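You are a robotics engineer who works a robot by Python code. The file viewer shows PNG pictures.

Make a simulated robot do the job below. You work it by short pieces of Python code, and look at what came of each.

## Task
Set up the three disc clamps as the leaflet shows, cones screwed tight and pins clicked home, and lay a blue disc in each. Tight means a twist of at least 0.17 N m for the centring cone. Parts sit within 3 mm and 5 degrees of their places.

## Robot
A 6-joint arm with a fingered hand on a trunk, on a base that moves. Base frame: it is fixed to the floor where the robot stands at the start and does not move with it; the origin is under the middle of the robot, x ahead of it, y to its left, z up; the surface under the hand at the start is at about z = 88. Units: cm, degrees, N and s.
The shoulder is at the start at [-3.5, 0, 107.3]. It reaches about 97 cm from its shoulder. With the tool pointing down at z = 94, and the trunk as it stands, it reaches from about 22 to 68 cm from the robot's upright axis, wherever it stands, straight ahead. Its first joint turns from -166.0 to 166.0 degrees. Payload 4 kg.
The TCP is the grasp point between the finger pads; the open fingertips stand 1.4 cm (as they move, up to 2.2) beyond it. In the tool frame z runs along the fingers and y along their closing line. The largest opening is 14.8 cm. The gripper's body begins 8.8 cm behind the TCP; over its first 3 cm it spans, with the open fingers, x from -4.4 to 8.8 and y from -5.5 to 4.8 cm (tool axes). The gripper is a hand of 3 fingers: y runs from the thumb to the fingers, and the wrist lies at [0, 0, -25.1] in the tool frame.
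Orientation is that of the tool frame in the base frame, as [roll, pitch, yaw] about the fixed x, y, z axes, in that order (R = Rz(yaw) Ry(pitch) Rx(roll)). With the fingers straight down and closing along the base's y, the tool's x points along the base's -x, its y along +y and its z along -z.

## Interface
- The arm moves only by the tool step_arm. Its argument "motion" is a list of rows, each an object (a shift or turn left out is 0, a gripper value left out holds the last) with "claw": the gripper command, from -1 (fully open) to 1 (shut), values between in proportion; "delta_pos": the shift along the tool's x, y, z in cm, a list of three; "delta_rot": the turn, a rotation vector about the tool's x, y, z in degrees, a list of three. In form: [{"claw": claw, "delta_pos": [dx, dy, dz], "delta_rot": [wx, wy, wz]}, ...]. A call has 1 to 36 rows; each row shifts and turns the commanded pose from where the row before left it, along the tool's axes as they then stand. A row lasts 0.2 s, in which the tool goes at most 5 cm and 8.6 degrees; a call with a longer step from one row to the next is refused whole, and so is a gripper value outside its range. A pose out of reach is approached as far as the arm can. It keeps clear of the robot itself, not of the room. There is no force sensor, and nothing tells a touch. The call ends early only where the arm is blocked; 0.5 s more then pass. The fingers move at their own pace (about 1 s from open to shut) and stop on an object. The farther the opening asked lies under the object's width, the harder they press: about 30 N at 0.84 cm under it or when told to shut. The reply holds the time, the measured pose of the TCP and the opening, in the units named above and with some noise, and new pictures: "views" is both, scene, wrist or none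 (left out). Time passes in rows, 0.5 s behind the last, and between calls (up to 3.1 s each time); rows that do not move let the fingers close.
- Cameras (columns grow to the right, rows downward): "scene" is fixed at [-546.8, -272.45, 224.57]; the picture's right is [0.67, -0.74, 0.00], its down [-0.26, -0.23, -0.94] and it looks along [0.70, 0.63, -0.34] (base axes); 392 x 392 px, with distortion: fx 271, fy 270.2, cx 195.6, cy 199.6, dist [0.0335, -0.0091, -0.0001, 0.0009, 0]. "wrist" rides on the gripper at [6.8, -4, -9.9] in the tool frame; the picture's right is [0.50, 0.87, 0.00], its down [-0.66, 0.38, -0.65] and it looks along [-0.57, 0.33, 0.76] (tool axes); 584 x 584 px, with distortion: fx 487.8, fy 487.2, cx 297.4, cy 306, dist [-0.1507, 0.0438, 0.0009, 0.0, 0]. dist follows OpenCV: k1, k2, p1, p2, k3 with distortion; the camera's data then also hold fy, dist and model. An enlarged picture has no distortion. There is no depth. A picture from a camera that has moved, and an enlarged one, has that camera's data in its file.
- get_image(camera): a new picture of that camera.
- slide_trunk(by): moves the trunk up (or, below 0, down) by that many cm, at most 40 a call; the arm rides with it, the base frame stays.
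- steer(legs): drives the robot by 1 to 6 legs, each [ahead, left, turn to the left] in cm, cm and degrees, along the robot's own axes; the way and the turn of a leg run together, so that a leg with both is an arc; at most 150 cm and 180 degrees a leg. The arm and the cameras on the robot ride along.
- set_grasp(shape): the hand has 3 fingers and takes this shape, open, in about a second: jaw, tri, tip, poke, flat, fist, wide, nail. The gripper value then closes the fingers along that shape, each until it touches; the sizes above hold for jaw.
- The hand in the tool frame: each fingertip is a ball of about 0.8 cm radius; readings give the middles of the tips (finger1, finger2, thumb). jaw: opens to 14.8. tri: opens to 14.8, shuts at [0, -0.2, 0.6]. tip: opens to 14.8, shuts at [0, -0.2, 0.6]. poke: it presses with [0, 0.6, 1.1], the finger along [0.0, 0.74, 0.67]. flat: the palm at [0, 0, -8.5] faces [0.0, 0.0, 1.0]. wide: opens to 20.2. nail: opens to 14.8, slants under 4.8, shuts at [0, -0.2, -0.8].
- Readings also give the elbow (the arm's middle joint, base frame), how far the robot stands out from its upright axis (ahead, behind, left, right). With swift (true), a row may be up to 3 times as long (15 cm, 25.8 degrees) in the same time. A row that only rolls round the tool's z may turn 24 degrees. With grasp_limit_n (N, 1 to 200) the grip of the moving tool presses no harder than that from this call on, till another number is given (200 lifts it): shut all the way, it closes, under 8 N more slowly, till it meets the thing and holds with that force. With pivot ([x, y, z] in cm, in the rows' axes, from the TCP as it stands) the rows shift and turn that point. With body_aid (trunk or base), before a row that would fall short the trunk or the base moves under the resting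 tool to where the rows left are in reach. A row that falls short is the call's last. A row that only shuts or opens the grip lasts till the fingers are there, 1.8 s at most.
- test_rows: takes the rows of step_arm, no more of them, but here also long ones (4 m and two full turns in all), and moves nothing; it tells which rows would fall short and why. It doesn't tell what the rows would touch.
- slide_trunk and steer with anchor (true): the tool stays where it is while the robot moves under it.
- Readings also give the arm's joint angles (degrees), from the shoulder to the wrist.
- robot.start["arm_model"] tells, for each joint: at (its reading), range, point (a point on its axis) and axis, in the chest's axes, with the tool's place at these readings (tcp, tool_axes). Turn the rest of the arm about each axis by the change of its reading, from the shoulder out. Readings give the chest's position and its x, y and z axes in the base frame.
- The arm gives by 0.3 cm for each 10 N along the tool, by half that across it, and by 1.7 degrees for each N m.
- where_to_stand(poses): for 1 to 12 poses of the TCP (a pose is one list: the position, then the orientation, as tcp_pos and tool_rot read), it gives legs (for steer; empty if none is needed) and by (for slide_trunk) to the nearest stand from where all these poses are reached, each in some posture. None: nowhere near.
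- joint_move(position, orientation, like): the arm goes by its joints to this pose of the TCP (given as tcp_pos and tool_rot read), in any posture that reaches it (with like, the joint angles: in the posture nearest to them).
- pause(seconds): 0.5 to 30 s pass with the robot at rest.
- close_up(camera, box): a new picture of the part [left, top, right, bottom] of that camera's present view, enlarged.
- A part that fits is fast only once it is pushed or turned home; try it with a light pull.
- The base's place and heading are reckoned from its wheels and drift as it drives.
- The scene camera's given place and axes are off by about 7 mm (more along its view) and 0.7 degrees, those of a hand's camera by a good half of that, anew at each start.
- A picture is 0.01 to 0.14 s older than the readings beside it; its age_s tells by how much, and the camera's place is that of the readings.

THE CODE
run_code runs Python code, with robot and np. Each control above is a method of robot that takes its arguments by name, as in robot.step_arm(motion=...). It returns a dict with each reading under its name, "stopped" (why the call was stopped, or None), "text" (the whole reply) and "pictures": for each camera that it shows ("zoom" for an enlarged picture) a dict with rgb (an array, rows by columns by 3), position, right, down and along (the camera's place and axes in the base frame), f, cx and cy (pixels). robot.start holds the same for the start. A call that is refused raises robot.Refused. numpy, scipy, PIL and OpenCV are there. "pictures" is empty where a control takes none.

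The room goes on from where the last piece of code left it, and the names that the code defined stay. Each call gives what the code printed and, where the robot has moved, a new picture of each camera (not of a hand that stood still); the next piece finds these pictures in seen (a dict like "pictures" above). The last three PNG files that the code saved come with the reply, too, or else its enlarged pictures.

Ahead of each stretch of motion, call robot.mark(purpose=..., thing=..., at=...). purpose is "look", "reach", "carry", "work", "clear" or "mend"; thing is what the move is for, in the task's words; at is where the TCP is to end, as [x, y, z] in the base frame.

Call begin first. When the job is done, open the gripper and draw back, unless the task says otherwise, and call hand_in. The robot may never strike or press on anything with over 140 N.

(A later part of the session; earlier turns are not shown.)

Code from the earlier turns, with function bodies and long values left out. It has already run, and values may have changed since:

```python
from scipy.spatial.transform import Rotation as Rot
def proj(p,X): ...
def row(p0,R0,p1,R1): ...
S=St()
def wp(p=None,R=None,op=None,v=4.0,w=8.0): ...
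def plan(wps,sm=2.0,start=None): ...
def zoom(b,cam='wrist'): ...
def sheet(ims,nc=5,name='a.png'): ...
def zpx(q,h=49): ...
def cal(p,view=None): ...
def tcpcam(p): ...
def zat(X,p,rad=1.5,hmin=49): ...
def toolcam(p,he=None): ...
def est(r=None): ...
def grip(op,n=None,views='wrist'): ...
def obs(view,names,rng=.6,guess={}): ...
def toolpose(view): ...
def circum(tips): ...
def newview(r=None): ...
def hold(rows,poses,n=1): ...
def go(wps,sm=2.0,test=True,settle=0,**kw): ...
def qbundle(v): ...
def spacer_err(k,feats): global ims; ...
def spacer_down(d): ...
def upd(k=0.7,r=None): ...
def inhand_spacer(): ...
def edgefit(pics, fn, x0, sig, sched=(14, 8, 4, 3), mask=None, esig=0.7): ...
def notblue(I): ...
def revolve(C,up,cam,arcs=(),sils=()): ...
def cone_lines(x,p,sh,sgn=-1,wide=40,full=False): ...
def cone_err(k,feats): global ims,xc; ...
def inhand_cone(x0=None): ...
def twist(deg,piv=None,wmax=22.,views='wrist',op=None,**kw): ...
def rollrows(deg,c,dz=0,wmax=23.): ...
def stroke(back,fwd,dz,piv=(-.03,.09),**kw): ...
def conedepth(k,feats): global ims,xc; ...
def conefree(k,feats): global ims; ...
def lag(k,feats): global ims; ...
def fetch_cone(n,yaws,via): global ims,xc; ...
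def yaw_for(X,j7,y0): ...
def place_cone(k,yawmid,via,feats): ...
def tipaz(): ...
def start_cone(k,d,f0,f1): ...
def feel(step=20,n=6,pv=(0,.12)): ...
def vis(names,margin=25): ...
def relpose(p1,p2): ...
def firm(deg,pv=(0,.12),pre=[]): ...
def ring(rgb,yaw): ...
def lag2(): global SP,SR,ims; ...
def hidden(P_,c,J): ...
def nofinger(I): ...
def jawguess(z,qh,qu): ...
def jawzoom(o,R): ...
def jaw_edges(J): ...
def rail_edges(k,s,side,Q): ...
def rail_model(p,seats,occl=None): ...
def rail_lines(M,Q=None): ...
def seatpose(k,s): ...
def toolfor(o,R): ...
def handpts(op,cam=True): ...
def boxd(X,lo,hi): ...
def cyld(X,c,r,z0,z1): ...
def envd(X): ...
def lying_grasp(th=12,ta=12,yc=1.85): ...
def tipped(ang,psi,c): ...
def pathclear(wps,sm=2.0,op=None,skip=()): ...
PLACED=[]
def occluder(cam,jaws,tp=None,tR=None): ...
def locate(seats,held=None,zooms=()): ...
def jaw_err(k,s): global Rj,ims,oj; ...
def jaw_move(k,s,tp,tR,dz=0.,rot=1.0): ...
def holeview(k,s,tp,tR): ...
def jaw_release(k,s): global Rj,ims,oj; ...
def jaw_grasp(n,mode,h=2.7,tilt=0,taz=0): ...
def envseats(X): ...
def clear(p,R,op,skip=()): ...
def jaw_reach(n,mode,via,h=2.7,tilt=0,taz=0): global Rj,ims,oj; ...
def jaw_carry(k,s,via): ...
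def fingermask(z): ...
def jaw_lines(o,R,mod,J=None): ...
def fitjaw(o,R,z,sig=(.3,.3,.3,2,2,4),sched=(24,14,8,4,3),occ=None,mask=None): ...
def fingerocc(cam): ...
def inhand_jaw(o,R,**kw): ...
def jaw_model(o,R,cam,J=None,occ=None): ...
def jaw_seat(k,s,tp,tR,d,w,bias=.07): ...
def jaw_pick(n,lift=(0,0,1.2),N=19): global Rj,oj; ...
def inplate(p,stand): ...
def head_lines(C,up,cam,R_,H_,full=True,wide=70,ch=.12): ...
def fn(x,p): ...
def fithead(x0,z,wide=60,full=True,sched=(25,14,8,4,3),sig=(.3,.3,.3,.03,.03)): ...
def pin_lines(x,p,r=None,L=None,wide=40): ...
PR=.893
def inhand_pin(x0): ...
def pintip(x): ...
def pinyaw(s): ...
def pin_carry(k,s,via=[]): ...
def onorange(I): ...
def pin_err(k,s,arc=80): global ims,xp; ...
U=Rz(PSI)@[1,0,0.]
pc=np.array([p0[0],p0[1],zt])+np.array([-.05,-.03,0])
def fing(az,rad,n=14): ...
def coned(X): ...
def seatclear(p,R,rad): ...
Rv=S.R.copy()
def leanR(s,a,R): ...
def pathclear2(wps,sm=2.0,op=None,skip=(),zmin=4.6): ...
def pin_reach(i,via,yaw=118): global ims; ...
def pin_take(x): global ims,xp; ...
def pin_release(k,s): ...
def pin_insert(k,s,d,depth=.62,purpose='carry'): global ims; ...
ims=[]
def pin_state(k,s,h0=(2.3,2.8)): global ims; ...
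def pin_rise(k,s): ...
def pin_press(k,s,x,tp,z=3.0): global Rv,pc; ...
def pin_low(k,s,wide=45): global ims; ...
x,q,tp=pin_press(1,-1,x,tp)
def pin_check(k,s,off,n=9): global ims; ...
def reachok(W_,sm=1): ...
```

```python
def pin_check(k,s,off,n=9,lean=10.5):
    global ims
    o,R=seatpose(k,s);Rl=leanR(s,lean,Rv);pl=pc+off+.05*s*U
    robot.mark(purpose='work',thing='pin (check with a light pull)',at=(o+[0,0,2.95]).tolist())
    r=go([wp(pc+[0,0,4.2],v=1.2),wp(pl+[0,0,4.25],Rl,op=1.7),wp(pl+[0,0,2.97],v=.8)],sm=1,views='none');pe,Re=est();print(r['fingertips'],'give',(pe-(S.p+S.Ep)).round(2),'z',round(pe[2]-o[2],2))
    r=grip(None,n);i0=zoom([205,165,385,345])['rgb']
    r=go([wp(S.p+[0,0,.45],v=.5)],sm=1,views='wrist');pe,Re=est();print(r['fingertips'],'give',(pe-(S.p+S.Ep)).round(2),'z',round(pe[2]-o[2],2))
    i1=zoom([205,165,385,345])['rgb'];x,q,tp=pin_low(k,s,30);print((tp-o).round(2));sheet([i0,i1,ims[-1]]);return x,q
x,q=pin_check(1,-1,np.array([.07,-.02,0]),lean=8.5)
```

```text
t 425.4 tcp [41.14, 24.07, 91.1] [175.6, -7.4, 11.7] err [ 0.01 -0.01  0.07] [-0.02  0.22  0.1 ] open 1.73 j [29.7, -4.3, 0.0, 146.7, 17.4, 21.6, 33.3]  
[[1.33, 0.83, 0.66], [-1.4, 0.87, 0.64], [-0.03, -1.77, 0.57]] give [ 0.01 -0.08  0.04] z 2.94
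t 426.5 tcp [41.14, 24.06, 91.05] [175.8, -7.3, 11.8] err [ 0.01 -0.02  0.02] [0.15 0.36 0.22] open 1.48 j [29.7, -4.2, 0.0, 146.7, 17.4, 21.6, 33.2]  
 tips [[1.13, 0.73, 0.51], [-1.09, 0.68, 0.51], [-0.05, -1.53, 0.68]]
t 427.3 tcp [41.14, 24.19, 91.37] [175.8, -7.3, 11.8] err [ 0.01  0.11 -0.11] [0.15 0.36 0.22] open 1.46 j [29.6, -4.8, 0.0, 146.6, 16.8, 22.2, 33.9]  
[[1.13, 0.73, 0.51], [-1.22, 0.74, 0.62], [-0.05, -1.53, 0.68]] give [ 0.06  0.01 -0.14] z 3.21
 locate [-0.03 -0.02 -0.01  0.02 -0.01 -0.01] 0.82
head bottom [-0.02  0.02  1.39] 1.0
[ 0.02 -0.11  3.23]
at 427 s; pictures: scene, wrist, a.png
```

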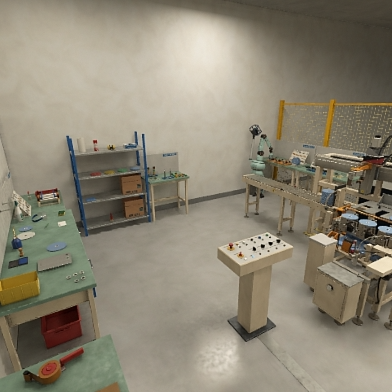

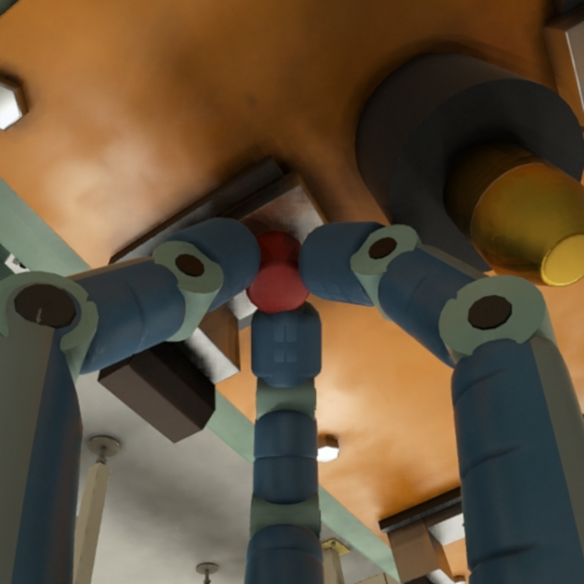

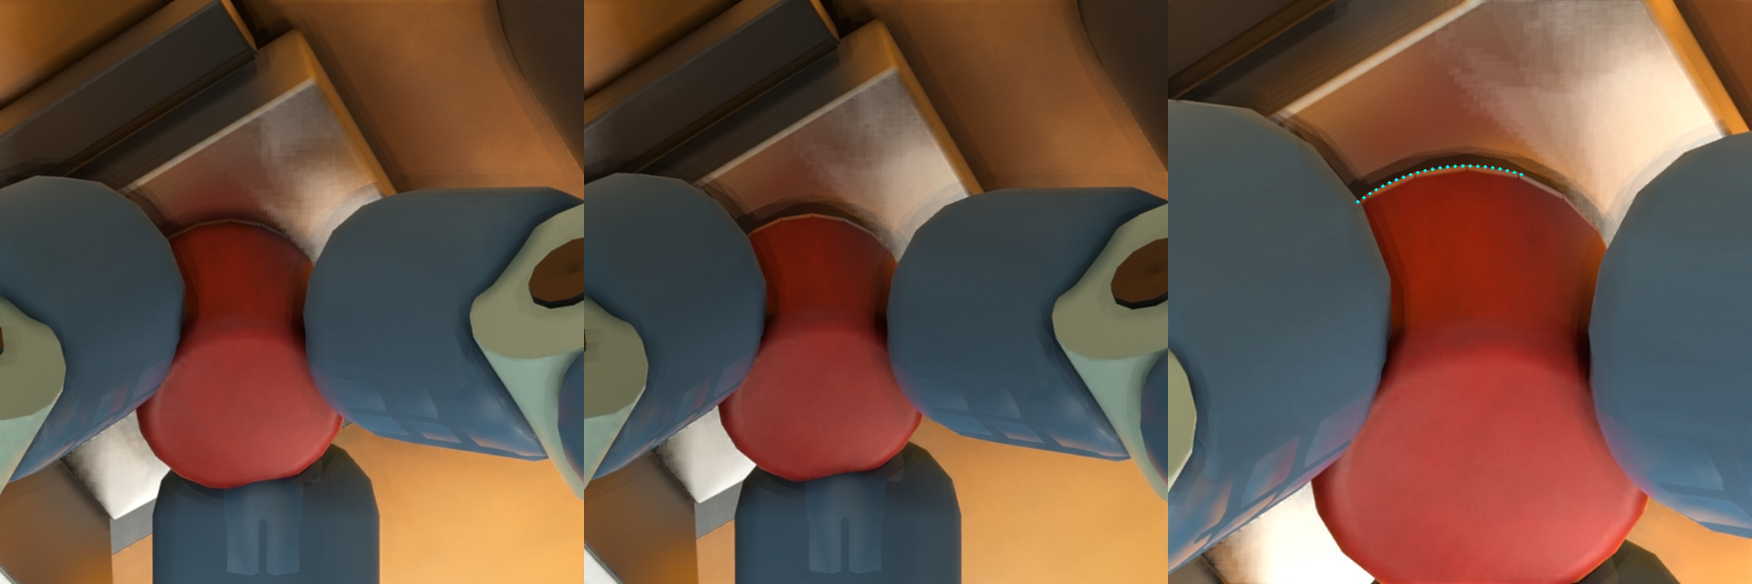

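```python
r=go([wp(S.p+[0,0,.35],v=.5)],sm=1,views='wrist');pe,Re=est();o,R=seatpose(1,-1);print(r['fingertips'],'give',(pe-(S.p+S.Ep)).round(2),'z',round(pe[2]-o[2],2))
i1=zoom([205,165,385,345])['rgb'];x,q,tp=pin_low(1,-1,30);print((tp-o).round(2));sheet([i1,ims[-1]])
```

```text
t 428.0 tcp [41.12, 24.17, 91.7] [175.6, -7.3, 11.8] err [-0.01  0.09 -0.13] [-0.04  0.32  0.2 ] open 1.46 j [29.6, -5.3, 0.0, 146.5, 16.3, 22.8, 34.4]  
[[1.13, 0.73, 0.51], [-1.22, 0.74, 0.62], [-0.05, -1.53, 0.68]] give [ 0.05  0.   -0.2 ] z 3.5
 locate [-0.07 -0.02  0.    0.06 -0.04 -0.13] 0.92
head bottom [ 0.01 -0.01  1.61] 0.82
[ 0.   -0.14  3.51]
at 428 s; pictures: scene, wrist, a.png
```

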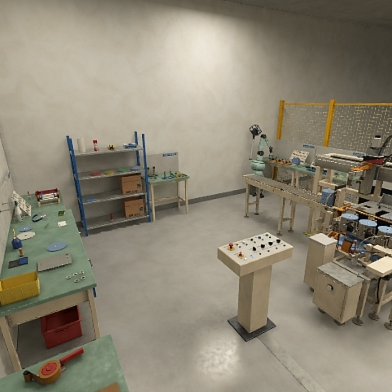

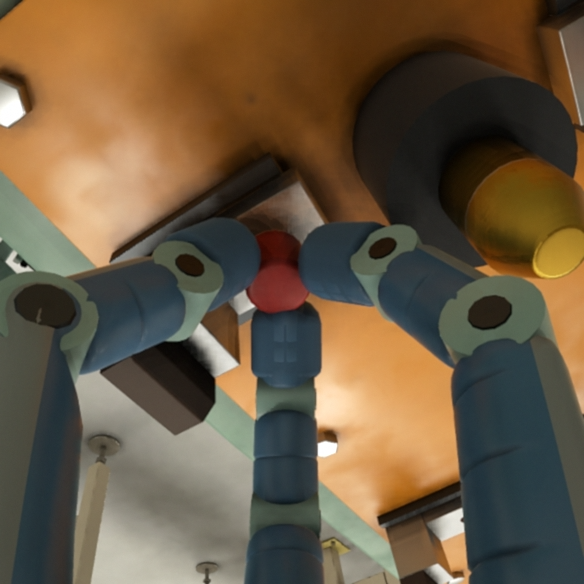

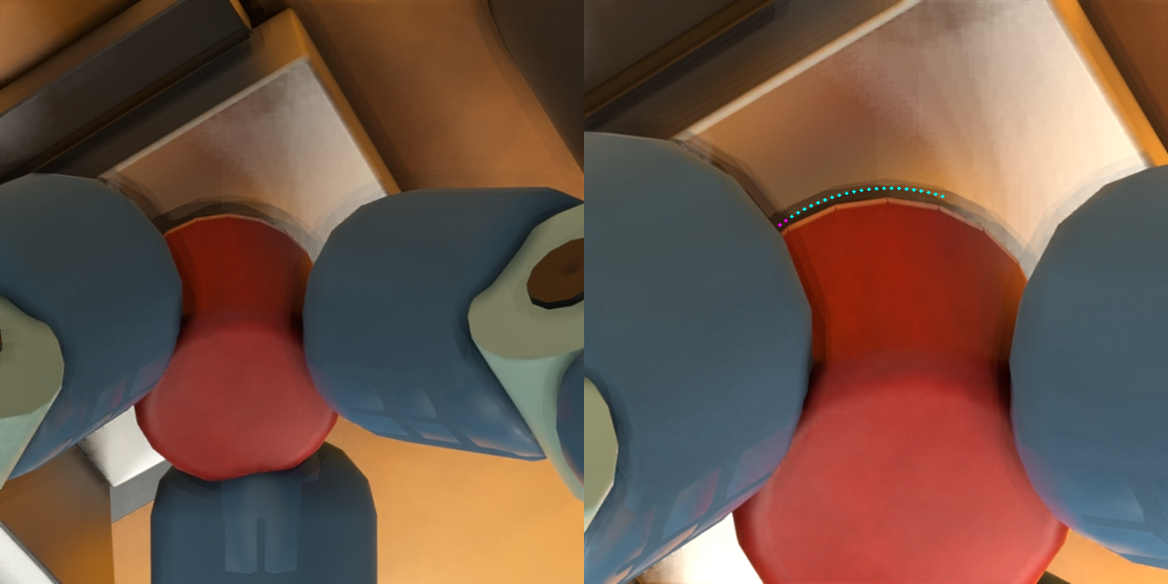

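```python
def lagz(k,s):
    global ims
    o,R=seatpose(k,s);ims=[];out=[]
    for i in range(2):
        tp,tR,q2=locate([(a,b) for a in(1,2,3) for b in(1,-1)],None,[(o+R@[1,0,0],4.5)]);out.append(tp)
    tp=np.mean(out,0);pe,Re=est();return round(S.p[2]-pc[2],2),round(tp[2]-o[2],3),round(pe[2]-o[2],2),round(tp[2]-o[2]-(S.p[2]-pc[2]),3)
robot.mark(purpose='mend',thing='pin (draw it out to press it home again)',at=(S.p+S.Ep+[0,0,1.1]).tolist())
LOG=[lagz(1,-1)];pics=[]
for i in range(3):
    r=go([wp(S.p+[0,0,.35],v=.5)],sm=1,views='wrist');LOG.append(lagz(1,-1));pics.append(zoom([205,165,385,345])['rgb'])
print(np.array(LOG));sheet(pics)
```

```text
locate [-0.07 -0.02  0.    0.06 -0.04 -0.12] 0.93
 locate [-0.07 -0.02  0.    0.06 -0.04 -0.13] 0.93
t 428.9 tcp [41.11, 24.19, 92.47] [175.6, -7.3, 11.8] err [-0.02  0.11  0.29] [-0.04  0.32  0.2 ] open 1.46 j [29.9, -6.5, 0.0, 146.1, 15.7, 24.4, 34.9]  
 locate [-0.02 -0.05 -0.11  0.08 -0.04 -0.07] 0.97
 locate [-0.01 -0.05 -0.11  0.07 -0.04 -0.07] 0.97
t 429.5 tcp [41.09, 24.11, 92.93] [175.6, -7.3, 11.8] err [-0.04  0.03  0.4 ] [-0.04  0.32  0.2 ] open 1.51 j [30.1, -7.2, 0.0, 145.9, 15.3, 25.2, 35.2]  
 locate [-0.1  -0.04 -0.01  0.02 -0.01 -0.1 ] 0.96
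 locate [-0.1  -0.04 -0.01  0.02 -0.01 -0.1 ] 0.95
t 430.2 tcp [41.11, 24.13, 93.12] [175.6, -7.3, 11.8] err [-0.02  0.05  0.24] [-0.04  0.32  0.2 ] open 1.51 j [29.9, -7.8, 0.0, 145.6, 14.6, 26.0, 36.1]  
 locate [-0.03  0.01 -0.07  0.05 -0.01  0.05] 0.95
 locate [-0.03  0.01 -0.07  0.05 -0.01  0.06] 0.96
[[ 3.77   3.509  3.5   -0.261]
 [ 4.12   4.242  4.28   0.122]
 [ 4.47   4.554  4.64   0.084]
 [ 4.82   4.986  5.     0.166]]
at 430 s; pictures: scene, wrist, a.png
```

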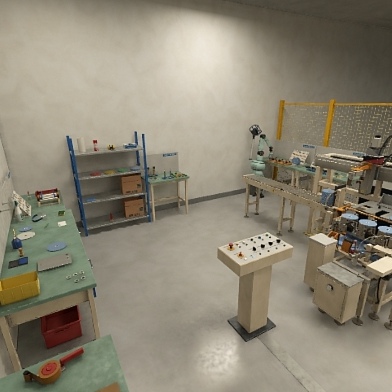

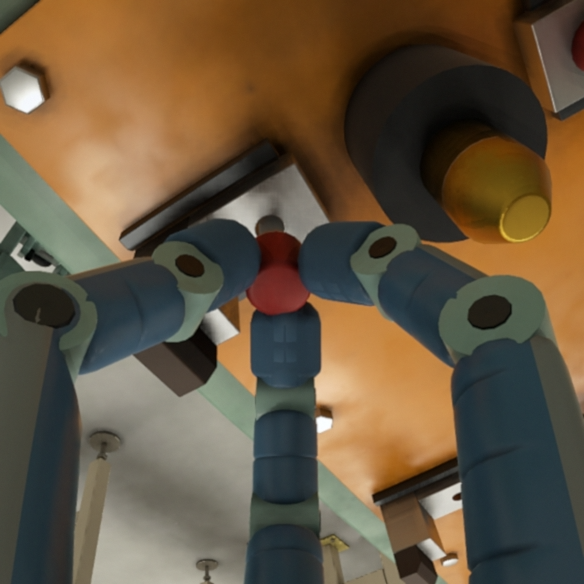

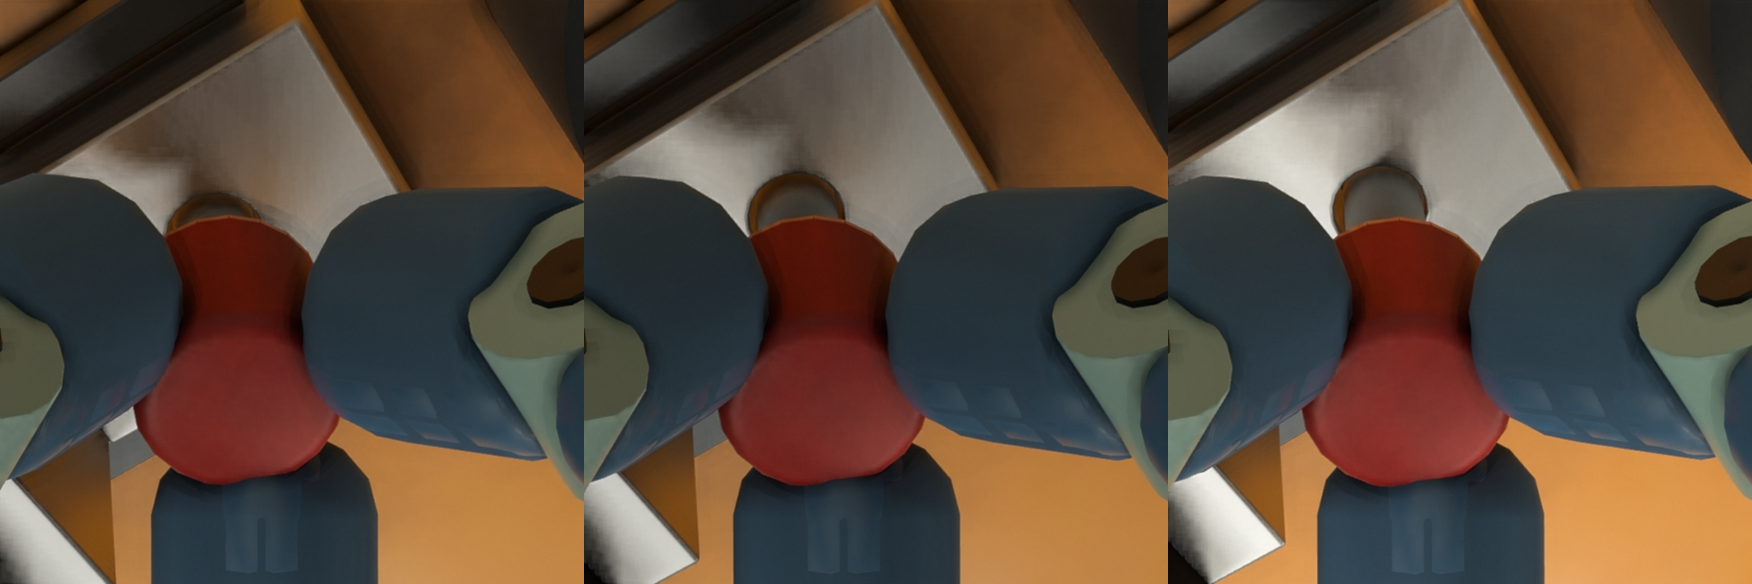

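```python
robot.mark(purpose='mend',thing='pin (lift it clear)',at=(S.p+S.Ep+[0,0,1.3]).tolist())
r=go([wp(S.p+[0,0,1.3],v=1.)],sm=1,views='wrist');pe,Re=est();print(lagz(1,-1))
n_=Re.T@[0,0,1.];hb=Re.T@(o+[0,0,pe[2]-o[2]-1.85]-pe);x0=np.r_[hb,-n_[:2]/n_[2]];print(x0)
ims=[];xp,q=inhand_pin(x0);print(xp,q)
d,tp,tR,Hw=pin_err(1,-1);sheet(ims)
```

```text
t 431.2 tcp [41.09, 24.23, 94.19] [175.6, -7.3, 11.8] err [-0.04  0.15  0.01] [-0.04  0.32  0.2 ] open 1.51 j [30.2, -9.5, 0.0, 145.1, 13.7, 28.2, 36.9]  
 locate [ 0.11  0.18  0.18 -0.03 -0.02 -0.11] 0.87
 locate [ 0.11  0.18  0.18 -0.03 -0.02 -0.1 ] 0.88
(np.float64(6.12), np.float64(6.273), np.float64(6.03), np.float64(0.153))
[-0.09484936 -0.16302715  1.84608889  0.12972043  0.07635723]
[-0.27155632 -0.19163238  1.82857258  0.09661173  0.05338619] 0.7972972972972973
 locate [ 0.11  0.18  0.18 -0.04 -0.02 -0.11] 0.86
 pin [-0.276 -0.191  1.833  0.095  0.053] 0.82 hole-seat [ 0.06 -0.13  1.2 ] 1.0 d [-0.085 -0.015 -0.879] axis [-0.04   0.014  1.005]
at 431 s; pictures: scene, wrist, a.png
```

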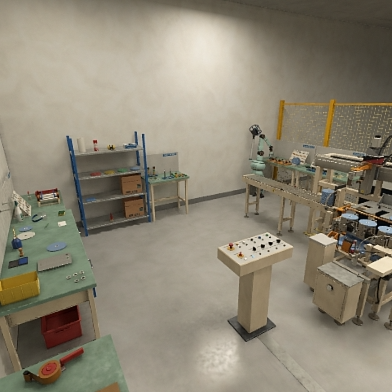

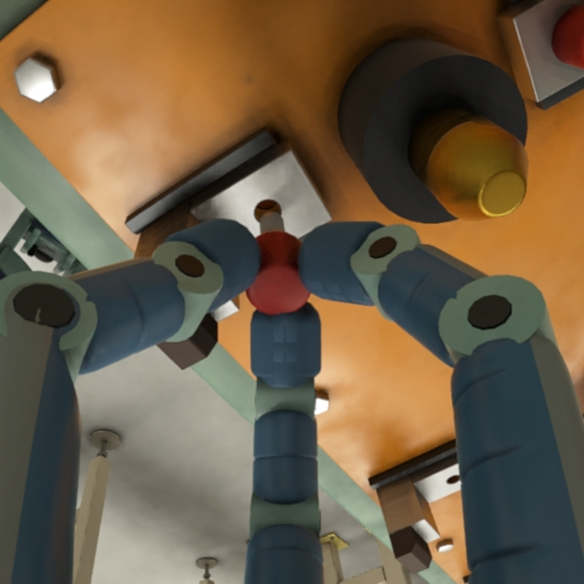

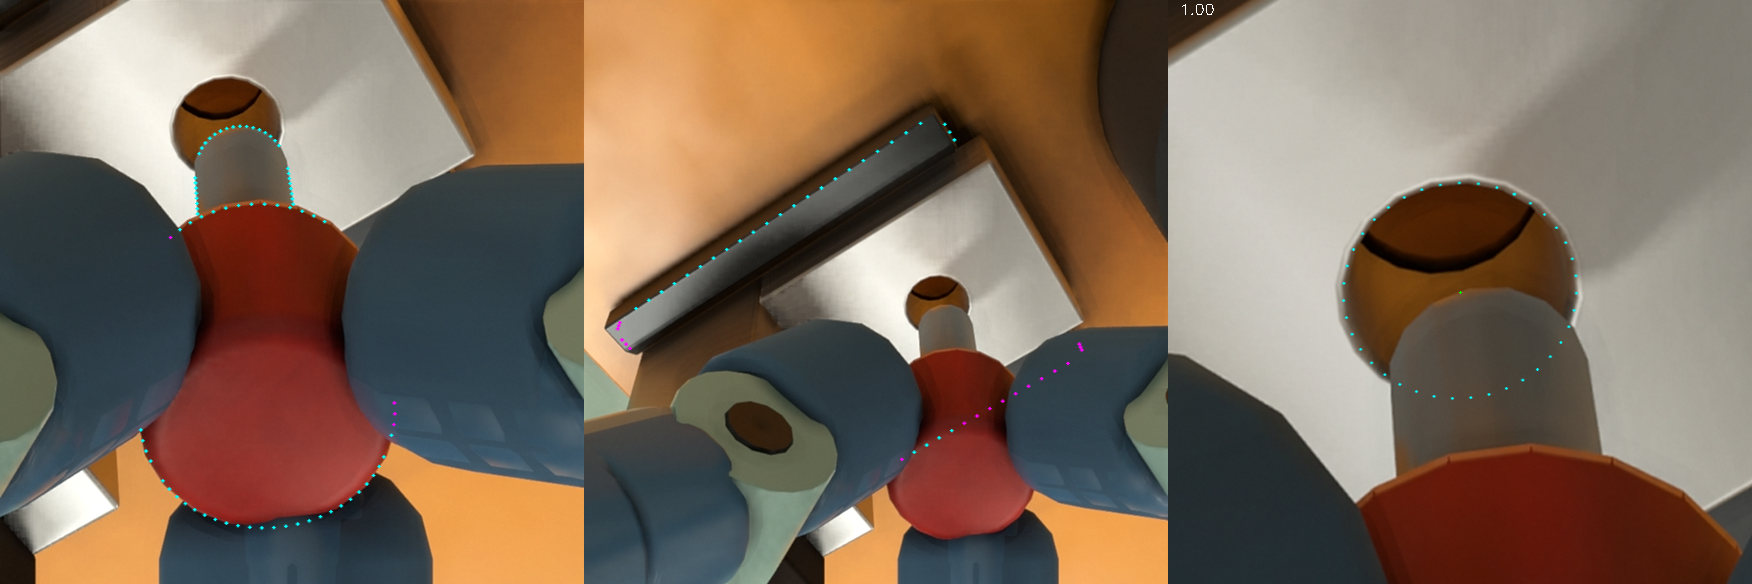

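```python
def locate(seats,held=None,zooms=()):
    raw=S.last['pictures']['wrist'];v=newview();tp,tR=tcpcam(raw);pe,Re=est()
    pics=[cal(raw)]+[cal(zat(X,raw,rad)) for X,rad in zooms];cam=pics[0]['position']
    jaws=[seatpose(*ks) for ks in PLACED]+([(tp+tR@held[0],tR@held[1])] if held else [])
    oc=occluder(cam,jaws);M=rail_model(pics[0],seats,oc);L=rail_lines(M)
    def fn(x,p):
        Q=Rot.from_rotvec(np.radians(x[3:])).as_matrix();return [tp+(l-tp-x[:3])@Q for l in L]
    C=[]
    for dz in(-.04,-.16,.08):
        x0=np.r_[pe-tp+[0,0,dz],0,0,0];C.append(edgefit(pics,fn,x0,[.2,.2,.15,.15,.15,.3],sched=(8,5,3,2),mask=onorange))
    x,q,o=max(C,key=lambda c:c[1]-1.0*max(0,np.linalg.norm(c[0][:3]-(pe-tp)-[0,0,-.04])-.12));ims.extend(o)
    print(' locate',(x[:3]-(pe-tp)).round(2),round(q,2),[((c[0][:3]-(pe-tp)).round(2).tolist(),round(c[1],2)) for c in C]);return tp+x[:3],Rot.from_rotvec(np.radians(x[3:])).as_matrix()@tR,q
d,tp,tR,Hw=pin_err(1,-1);sheet(ims)
```

```text
locate [ 0.05 -0.06  0.04] 0.95 [([0.06, -0.06, 0.06], 0.93), ([0.05, -0.06, 0.04], 0.95), ([0.06, -0.06, 0.08], 0.93)]
 pin [-0.277 -0.19   1.833  0.095  0.053] 0.81 hole-seat [0.05 0.07 1.2 ] 1.0 d [-0.027  0.055 -0.674] axis [-0.039  0.015  1.005]
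at 431 s; pictures: a.png
```

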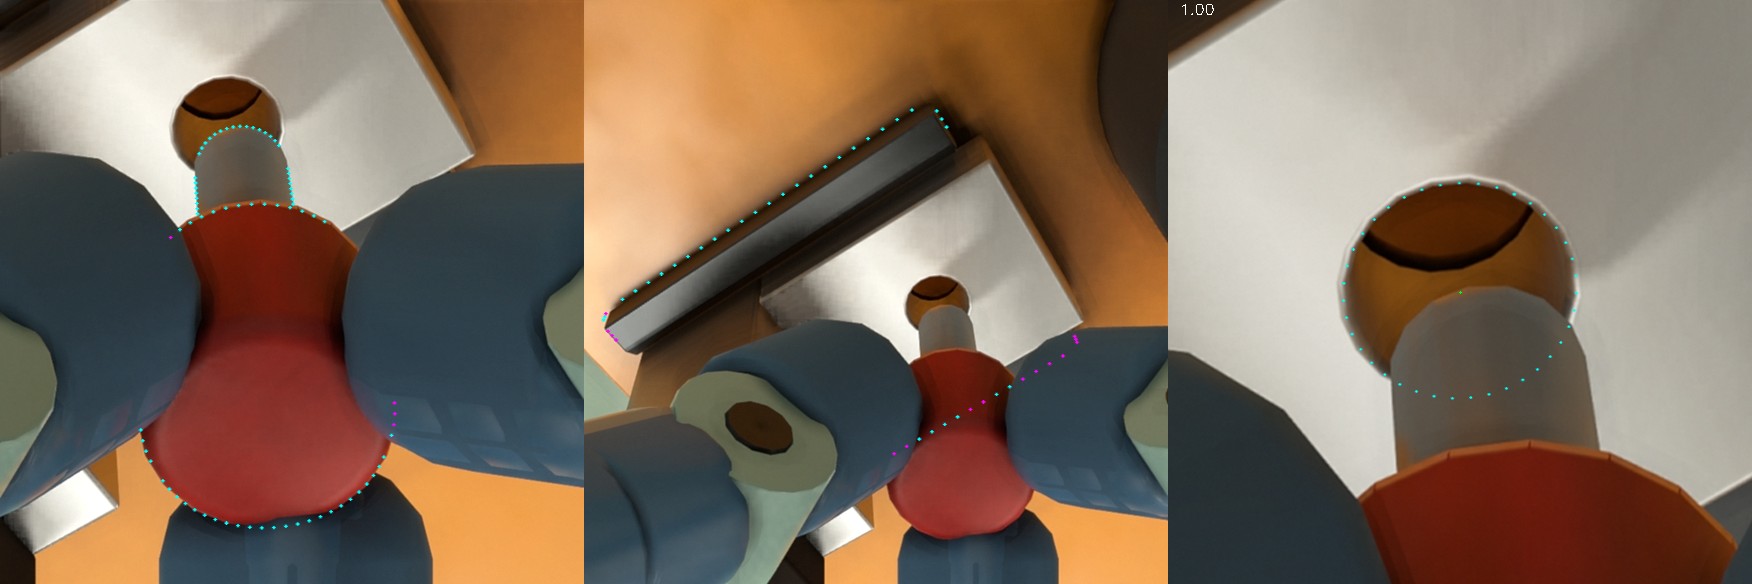

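```python
tip=tp+tR@pintip(xp);dR=leanR(1,1.6,np.eye(3));newR=dR@S.R
tcp_new=tip+dR@(tp-tip);p1=S.p+(tcp_new-tp)+d*[.8,.8,1]
robot.mark(purpose='mend',thing='pin (press it home again)',at=(o+[0,0,3.05]).tolist())
r=go([wp(p1+[0,0,.25],newR,v=.7)],sm=1,views='wrist');d,tp,tR,Hw=pin_err(1,-1,60);i0=ims[0]
assert np.linalg.norm(d[:2])<.15
p1=S.p+d*[.8,.8,1]
r=go([wp(p1+[0,0,.12],v=.5),wp(p1-[0,0,.65],v=.45)],sm=1,views='wrist');ims=[];x1,q=inhand_pin(xp);print('in hand',x1.round(3),round(q,2),'moved',(x1-xp).round(2));i1=ims[0];print(lagz(1,-1));sheet([i0,i1])
```

```text
t 431.9 tcp [41.26, 24.31, 93.7] [176.5, -6.2, 11.7] err [ 0.04  0.23 -0.06] [0.1  0.06 0.2 ] open 1.51 j [29.7, -8.0, 0.0, 144.1, 12.9, 29.1, 38.0]  
 locate [ 0.03 -0.05  0.04] 0.93 [([0.03, -0.05, 0.07], 0.92), ([0.03, -0.05, 0.04], 0.93), ([0.04, -0.04, 0.09], 0.92)]
 pin [-0.278 -0.189  1.839  0.094  0.053] 0.8 hole-seat [0.05 0.07 1.2 ] 1.0 d [-0.079 -0.041 -0.247] axis [-0.015  0.003  1.006]
t 432.9 tcp [41.18, 24.25, 92.94] [176.5, -6.2, 11.7] err [0.02 0.2  0.08] [0.1  0.06 0.2 ] open 1.51 j [29.8, -6.8, 0.0, 144.8, 13.9, 27.2, 36.8]  
in hand [-0.249 -0.198  1.758  0.126  0.032] 0.75 moved [ 0.03 -0.01 -0.08  0.03 -0.02]
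 locate [ 0.02 -0.09 -0.01] 0.96 [([0.02, -0.09, -0.01], 0.96), ([0.12, 0.18, 0.1], 0.95), ([0.02, -0.08, 0.03], 0.95)]
 locate [ 0.02 -0.09  0.  ] 0.97 [([0.02, -0.09, 0.0], 0.97), ([0.12, 0.18, 0.1], 0.95), ([0.02, -0.08, 0.03], 0.95)]
(np.float64(4.8), np.float64(4.772), np.float64(4.77), np.float64(-0.026))
at 433 s; pictures: scene, wrist, a.png
```

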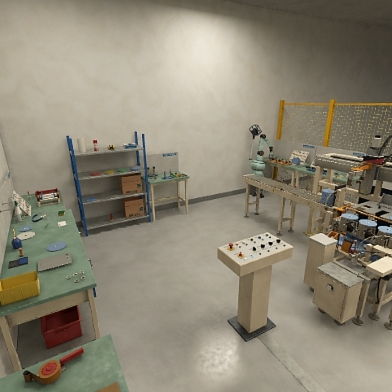

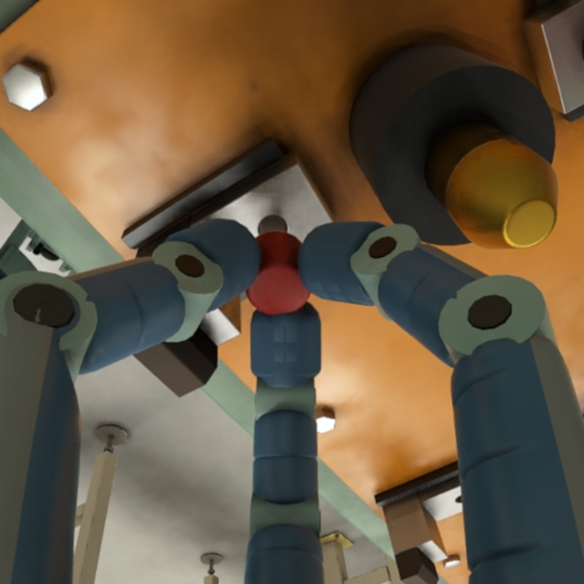

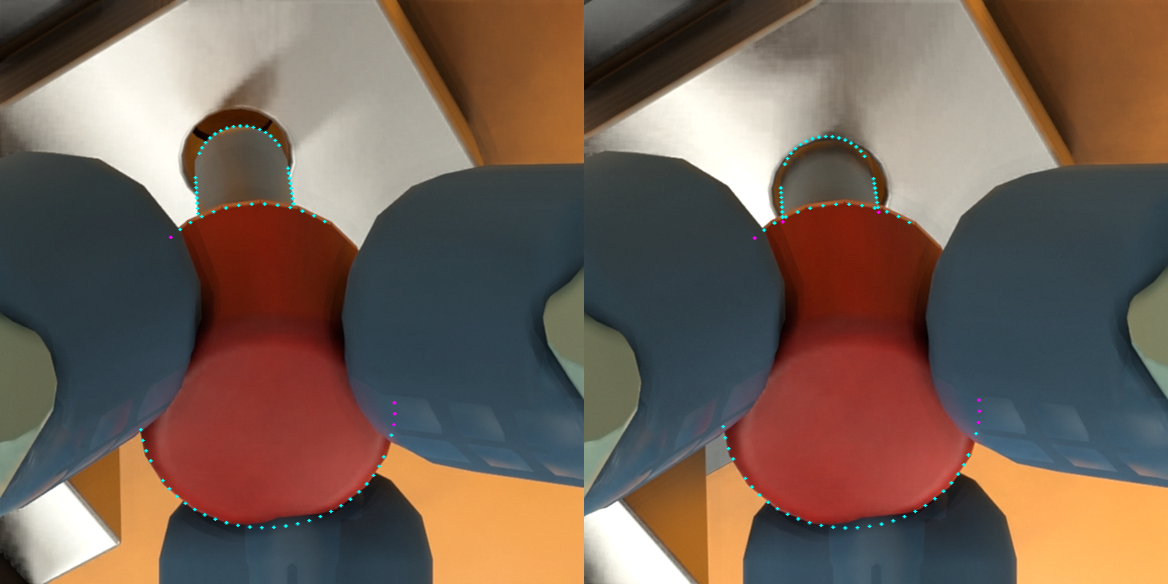

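```python
import io,contextlib
def redtop():
    z=zoom([210,180,360,330])['rgb'].astype(float);c=z[:,255:275].mean(1);m=(c[:,0]>3.0*c[:,1])&(c[:,0]>45);i=np.argmax(np.convolve(m,np.ones(8),'valid')>=8);return int(i),z.astype(np.uint8)
def lagq(k,s):
    global ims
    o,R=seatpose(k,s);ims=[]
    with contextlib.redirect_stdout(io.StringIO()): tp,tR,q2=locate([(a,b) for a in(1,2,3) for b in(1,-1)],None,[(o+R@[1,0,0],4.5)])
    pe,Re=est();return [S.p[2]-pc[2],tp[2]-o[2],pe[2]-o[2],tp[2]-o[2]-(S.p[2]-pc[2]),*(tp-o)[:2]]
LOG=[lagq(1,-1)+[redtop()[0]]];pics=[]
for dz in(.5,.3,.3,.3,.3):
    r=go([wp(S.p-[0,0,dz],v=.5)],sm=1,views='wrist');t,im=redtop();LOG.append(lagq(1,-1)+[t]);pics.append(im)
    if LOG[-1][3]>.6 or t>LOG[0][-1]+20: break
print(np.array(LOG).round(2));sheet(pics,3)
```

```text
t 433.5 tcp [41.11, 24.16, 92.64] [176.5, -6.2, 11.7] err [-0.05  0.11  0.28] [0.1  0.06 0.2 ] open 1.51 j [29.8, -6.1, 0.0, 145.0, 14.3, 26.3, 36.4]  
t 434.3 tcp [41.17, 24.23, 92.19] [176.5, -6.3, 11.7] err [0.01 0.18 0.13] [ 0.12 -0.04  0.2 ] open 1.51 j [29.8, -5.6, 0.0, 145.3, 14.7, 25.6, 36.0]  
t 435.1 tcp [41.13, 24.23, 91.84] [176.5, -6.3, 11.7] err [-0.03  0.18  0.08] [ 0.12 -0.04  0.2 ] open 1.53 j [29.7, -5.1, 0.0, 145.4, 15.1, 24.9, 35.6]  
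t 436.0 tcp [41.22, 24.09, 91.93] [176.3, -6.2, 11.7] err [0.06 0.04 0.47] [-0.09  0.02  0.18] open 1.53 j [29.7, -4.8, 0.0, 145.5, 15.3, 24.5, 35.4]  
t 436.8 tcp [41.16, 24.19, 91.56] [176.3, -6.2, 11.7] err [0.   0.14 0.4 ] [-0.09  0.02  0.18] open 1.53 j [29.6, -4.4, 0.0, 145.7, 15.6, 23.8, 35.1]  
[[  4.8    4.77   4.77  -0.03  -0.05  -0.12 205.  ]
 [  4.3    4.42   4.41   0.12  -0.03  -0.12 207.  ]
 [  4.     4.06   4.04   0.06  -0.07  -0.11 205.  ]
 [  3.7    3.69   3.71  -0.01  -0.07  -0.14 206.  ]
 [  3.4    3.62   3.62   0.23  -0.06  -0.11 209.  ]
 [  3.1    3.29   3.32   0.19  -0.05  -0.14 210.  ]]
at 437 s; pictures: scene, wrist, a.png
```

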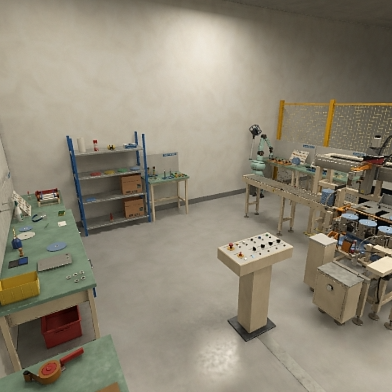

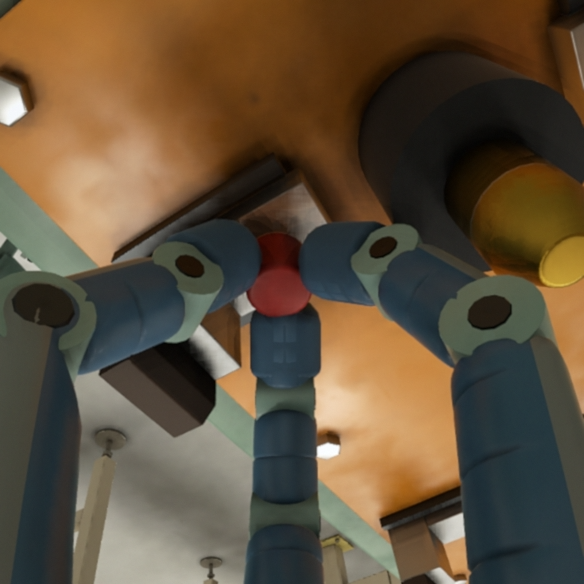

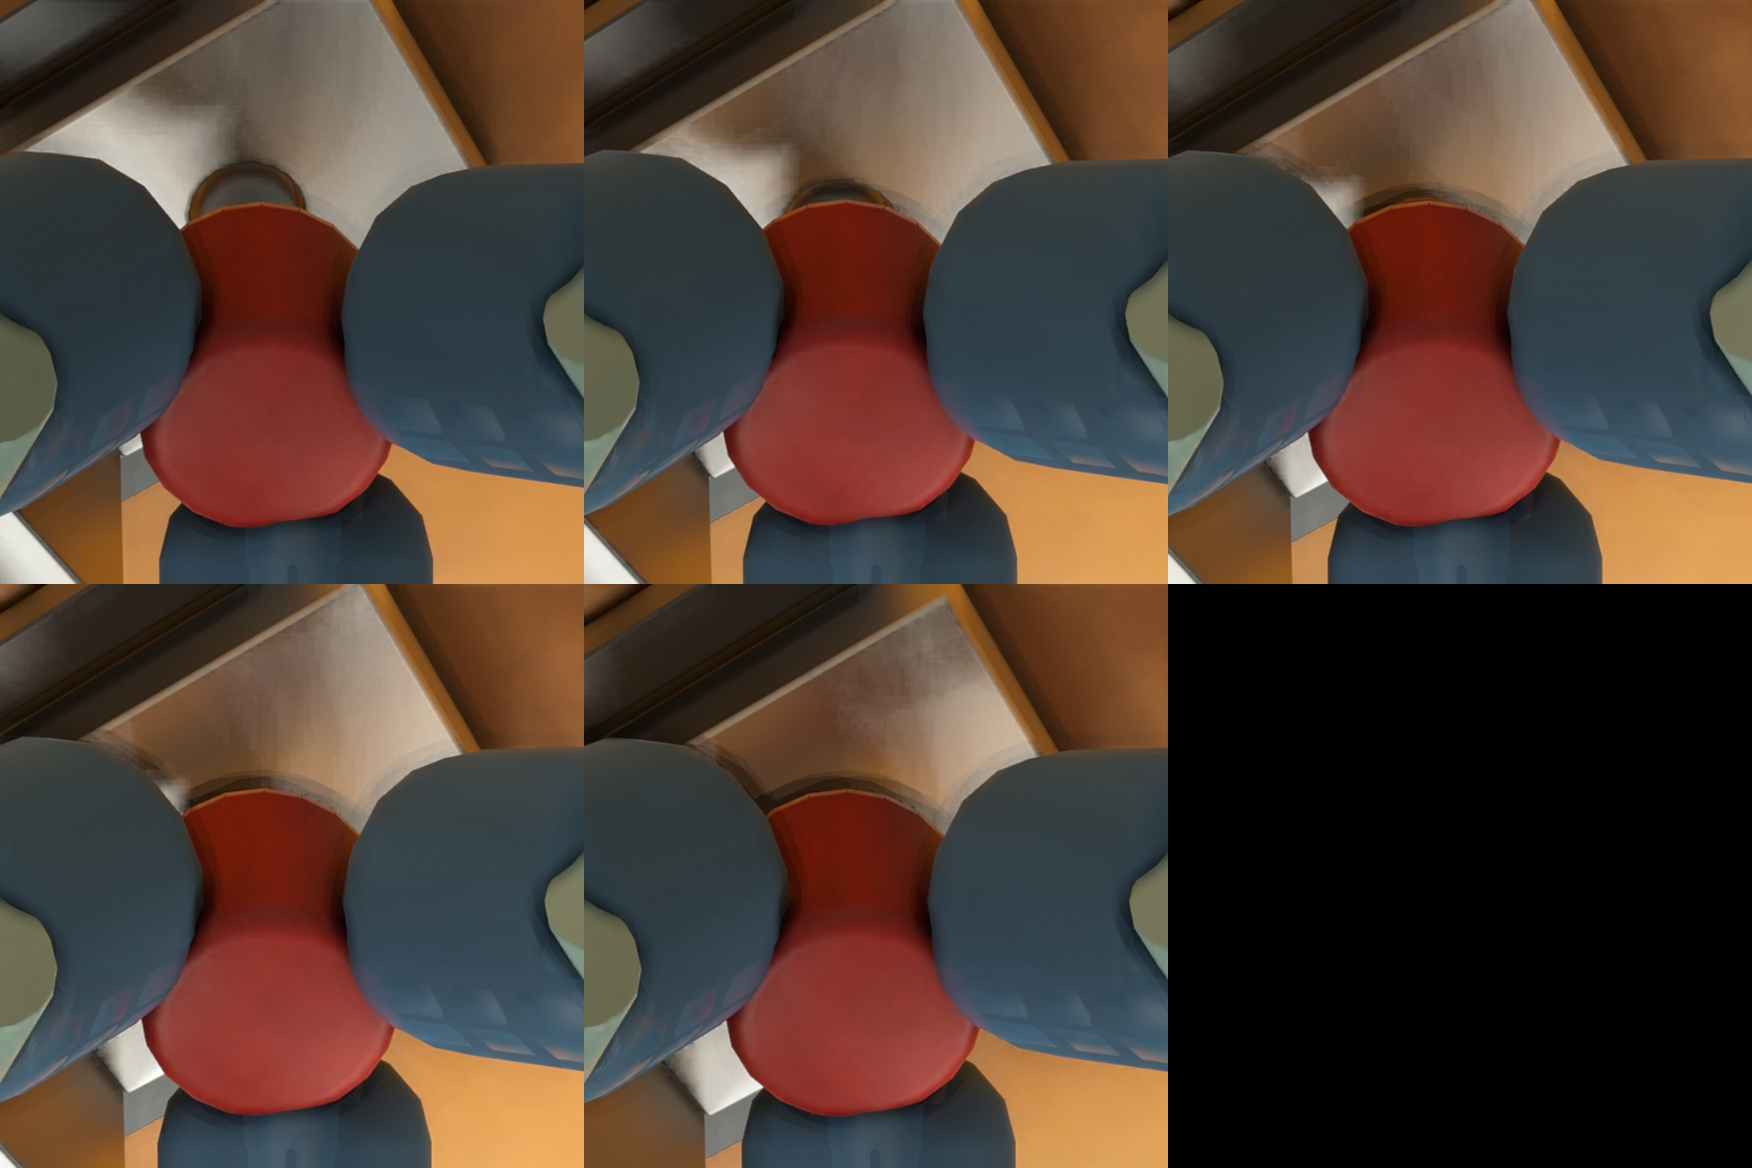

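```python
pics=[]
for dz in(.22,.22,.22):
    r=go([wp(S.p-[0,0,dz],v=.5)],sm=1,views='wrist');t,im=redtop();LOG.append(lagq(1,-1)+[t]);pics.append(im)
    if LOG[-1][3]>.7 or t>LOG[0][-1]+22: break
print(np.array(LOG).round(2));x,q,tp=pin_low(1,-1,30);sheet(pics+[ims[-1]],2)
```

```text
t 437.3 tcp [41.2, 24.17, 91.24] [176.4, -6.4, 11.6] err [0.04 0.12 0.3 ] [ 0.04 -0.15  0.09] open 1.53 j [29.6, -4.1, 0.0, 145.9, 15.9, 23.3, 34.9]  
t 438.0 tcp [41.0, 24.23, 91.09] [176.3, -6.4, 11.7] err [-0.16  0.18  0.37] [-0.05 -0.17  0.18] open 1.54 j [29.4, -3.7, 0.0, 146.0, 16.1, 22.7, 34.8]  
t 438.7 tcp [40.99, 24.23, 91.06] [176.3, -6.6, 11.9] err [-0.17  0.18  0.56] [-0.01 -0.37  0.38] open 1.54 j [29.5, -3.6, 0.0, 146.1, 16.4, 22.5, 34.4]  
[[  4.8    4.77   4.77  -0.03  -0.05  -0.12 205.  ]
 [  4.3    4.42   4.41   0.12  -0.03  -0.12 207.  ]
 [  4.     4.06   4.04   0.06  -0.07  -0.11 205.  ]
 [  3.7    3.69   3.71  -0.01  -0.07  -0.14 206.  ]
 [  3.4    3.62   3.62   0.23  -0.06  -0.11 209.  ]
 [  3.1    3.29   3.32   0.19  -0.05  -0.14 210.  ]
 [  2.88   3.12   3.1    0.24  -0.06  -0.12 210.  ]
 [  2.66   2.82   2.89   0.16  -0.15  -0.06 213.  ]
 [  2.44   2.77   2.84   0.33  -0.05  -0.09 212.  ]]
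 locate [ 0.08 -0.03 -0.07] 0.88 [([0.09, -0.01, -0.03], 0.77), ([0.08, -0.03, -0.07], 0.88), ([0.1, -0.01, -0.02], 0.78)]
head bottom [-0.03  0.03  1.2 ] 1.0
at 439 s; pictures: scene, wrist, a.png
```

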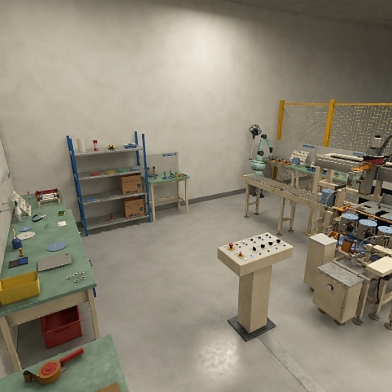

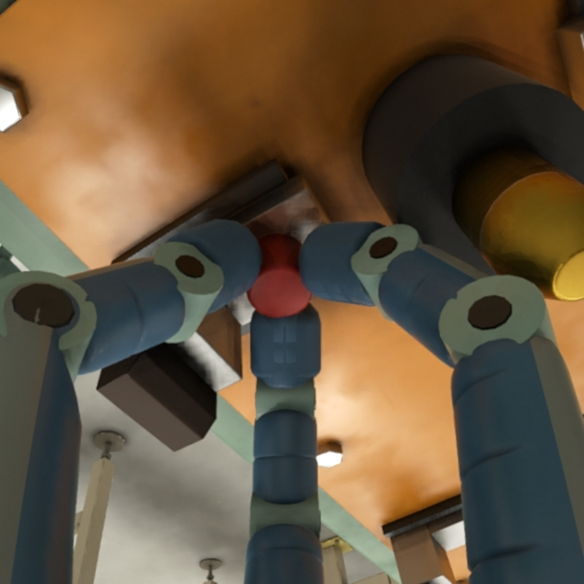

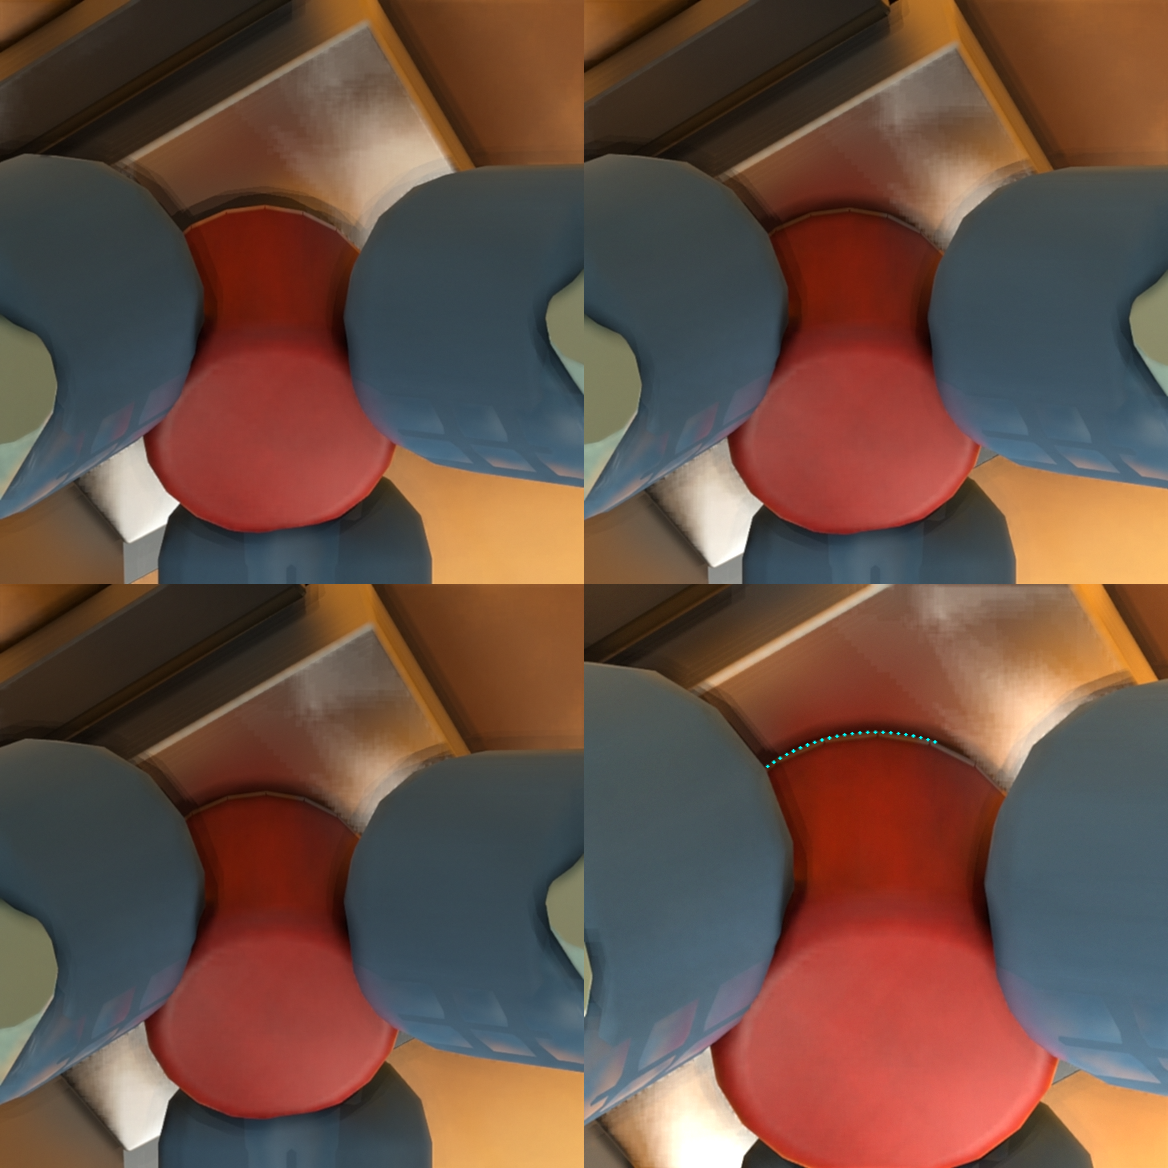

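```python
robot.mark(purpose='work',thing='pin (press home, check with a light pull)',at=(o+[0,0,3.0]).tolist())
r=go([wp(S.p-[0,0,.4],v=.5)],sm=1,views='wrist');t,im=redtop();LOG=[lagq(1,-1)+[t]];pics=[im]
with contextlib.redirect_stdout(io.StringIO()): x,q,tp=pin_low(1,-1,30)
LOG[-1].append(x[2])
for zc in(3.08,3.23,3.38):
    r=go([wp([S.p[0],S.p[1],pc[2]+zc],v=.6)],sm=1,views='wrist');t,im=redtop();LOG.append(lagq(1,-1)+[t]);pics.append(im)
    with contextlib.redirect_stdout(io.StringIO()): x,q,tp=pin_low(1,-1,30)
    LOG[-1].append(x[2])
    if x[2]>LOG[0][-1]+.1: break
print(np.array(LOG).round(2));sheet(pics,2)
```

```text
t 439.3 tcp [41.17, 24.12, 90.91] [176.2, -6.7, 11.9] err [0.01 0.07 0.81] [-0.09 -0.49  0.37] open 1.56 j [29.6, -3.5, 0.0, 146.2, 16.9, 22.2, 33.7]  
t 440.2 tcp [41.27, 24.12, 91.17] [176.5, -6.2, 11.7] err [0.11 0.07 0.03] [0.1  0.06 0.2 ] open 1.49 j [29.6, -3.8, 0.0, 145.8, 15.9, 23.3, 34.8]  
t 440.6 tcp [41.28, 24.11, 91.19] [176.5, -6.2, 11.7] err [ 0.12  0.06 -0.1 ] [0.1  0.06 0.2 ] open 1.45 j [29.6, -3.8, 0.0, 145.7, 15.8, 23.4, 35.0]  
t 441.1 tcp [41.21, 24.3, 91.22] [176.5, -6.2, 11.7] err [ 0.05  0.25 -0.22] [0.1  0.06 0.2 ] open 1.45 j [29.6, -3.9, 0.0, 145.7, 15.7, 23.6, 35.1]  
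[[  2.04   2.72   2.75   0.68  -0.06  -0.15 215.     1.29]
 [  3.08   2.88   2.97  -0.2   -0.05  -0.16 204.     1.28]
 [  3.23   2.9    3.    -0.33  -0.05  -0.17 201.     1.27]
 [  3.38   2.99   3.05  -0.39  -0.15  -0.13 199.     1.39]]
at 441 s; pictures: scene, wrist, a.png
```

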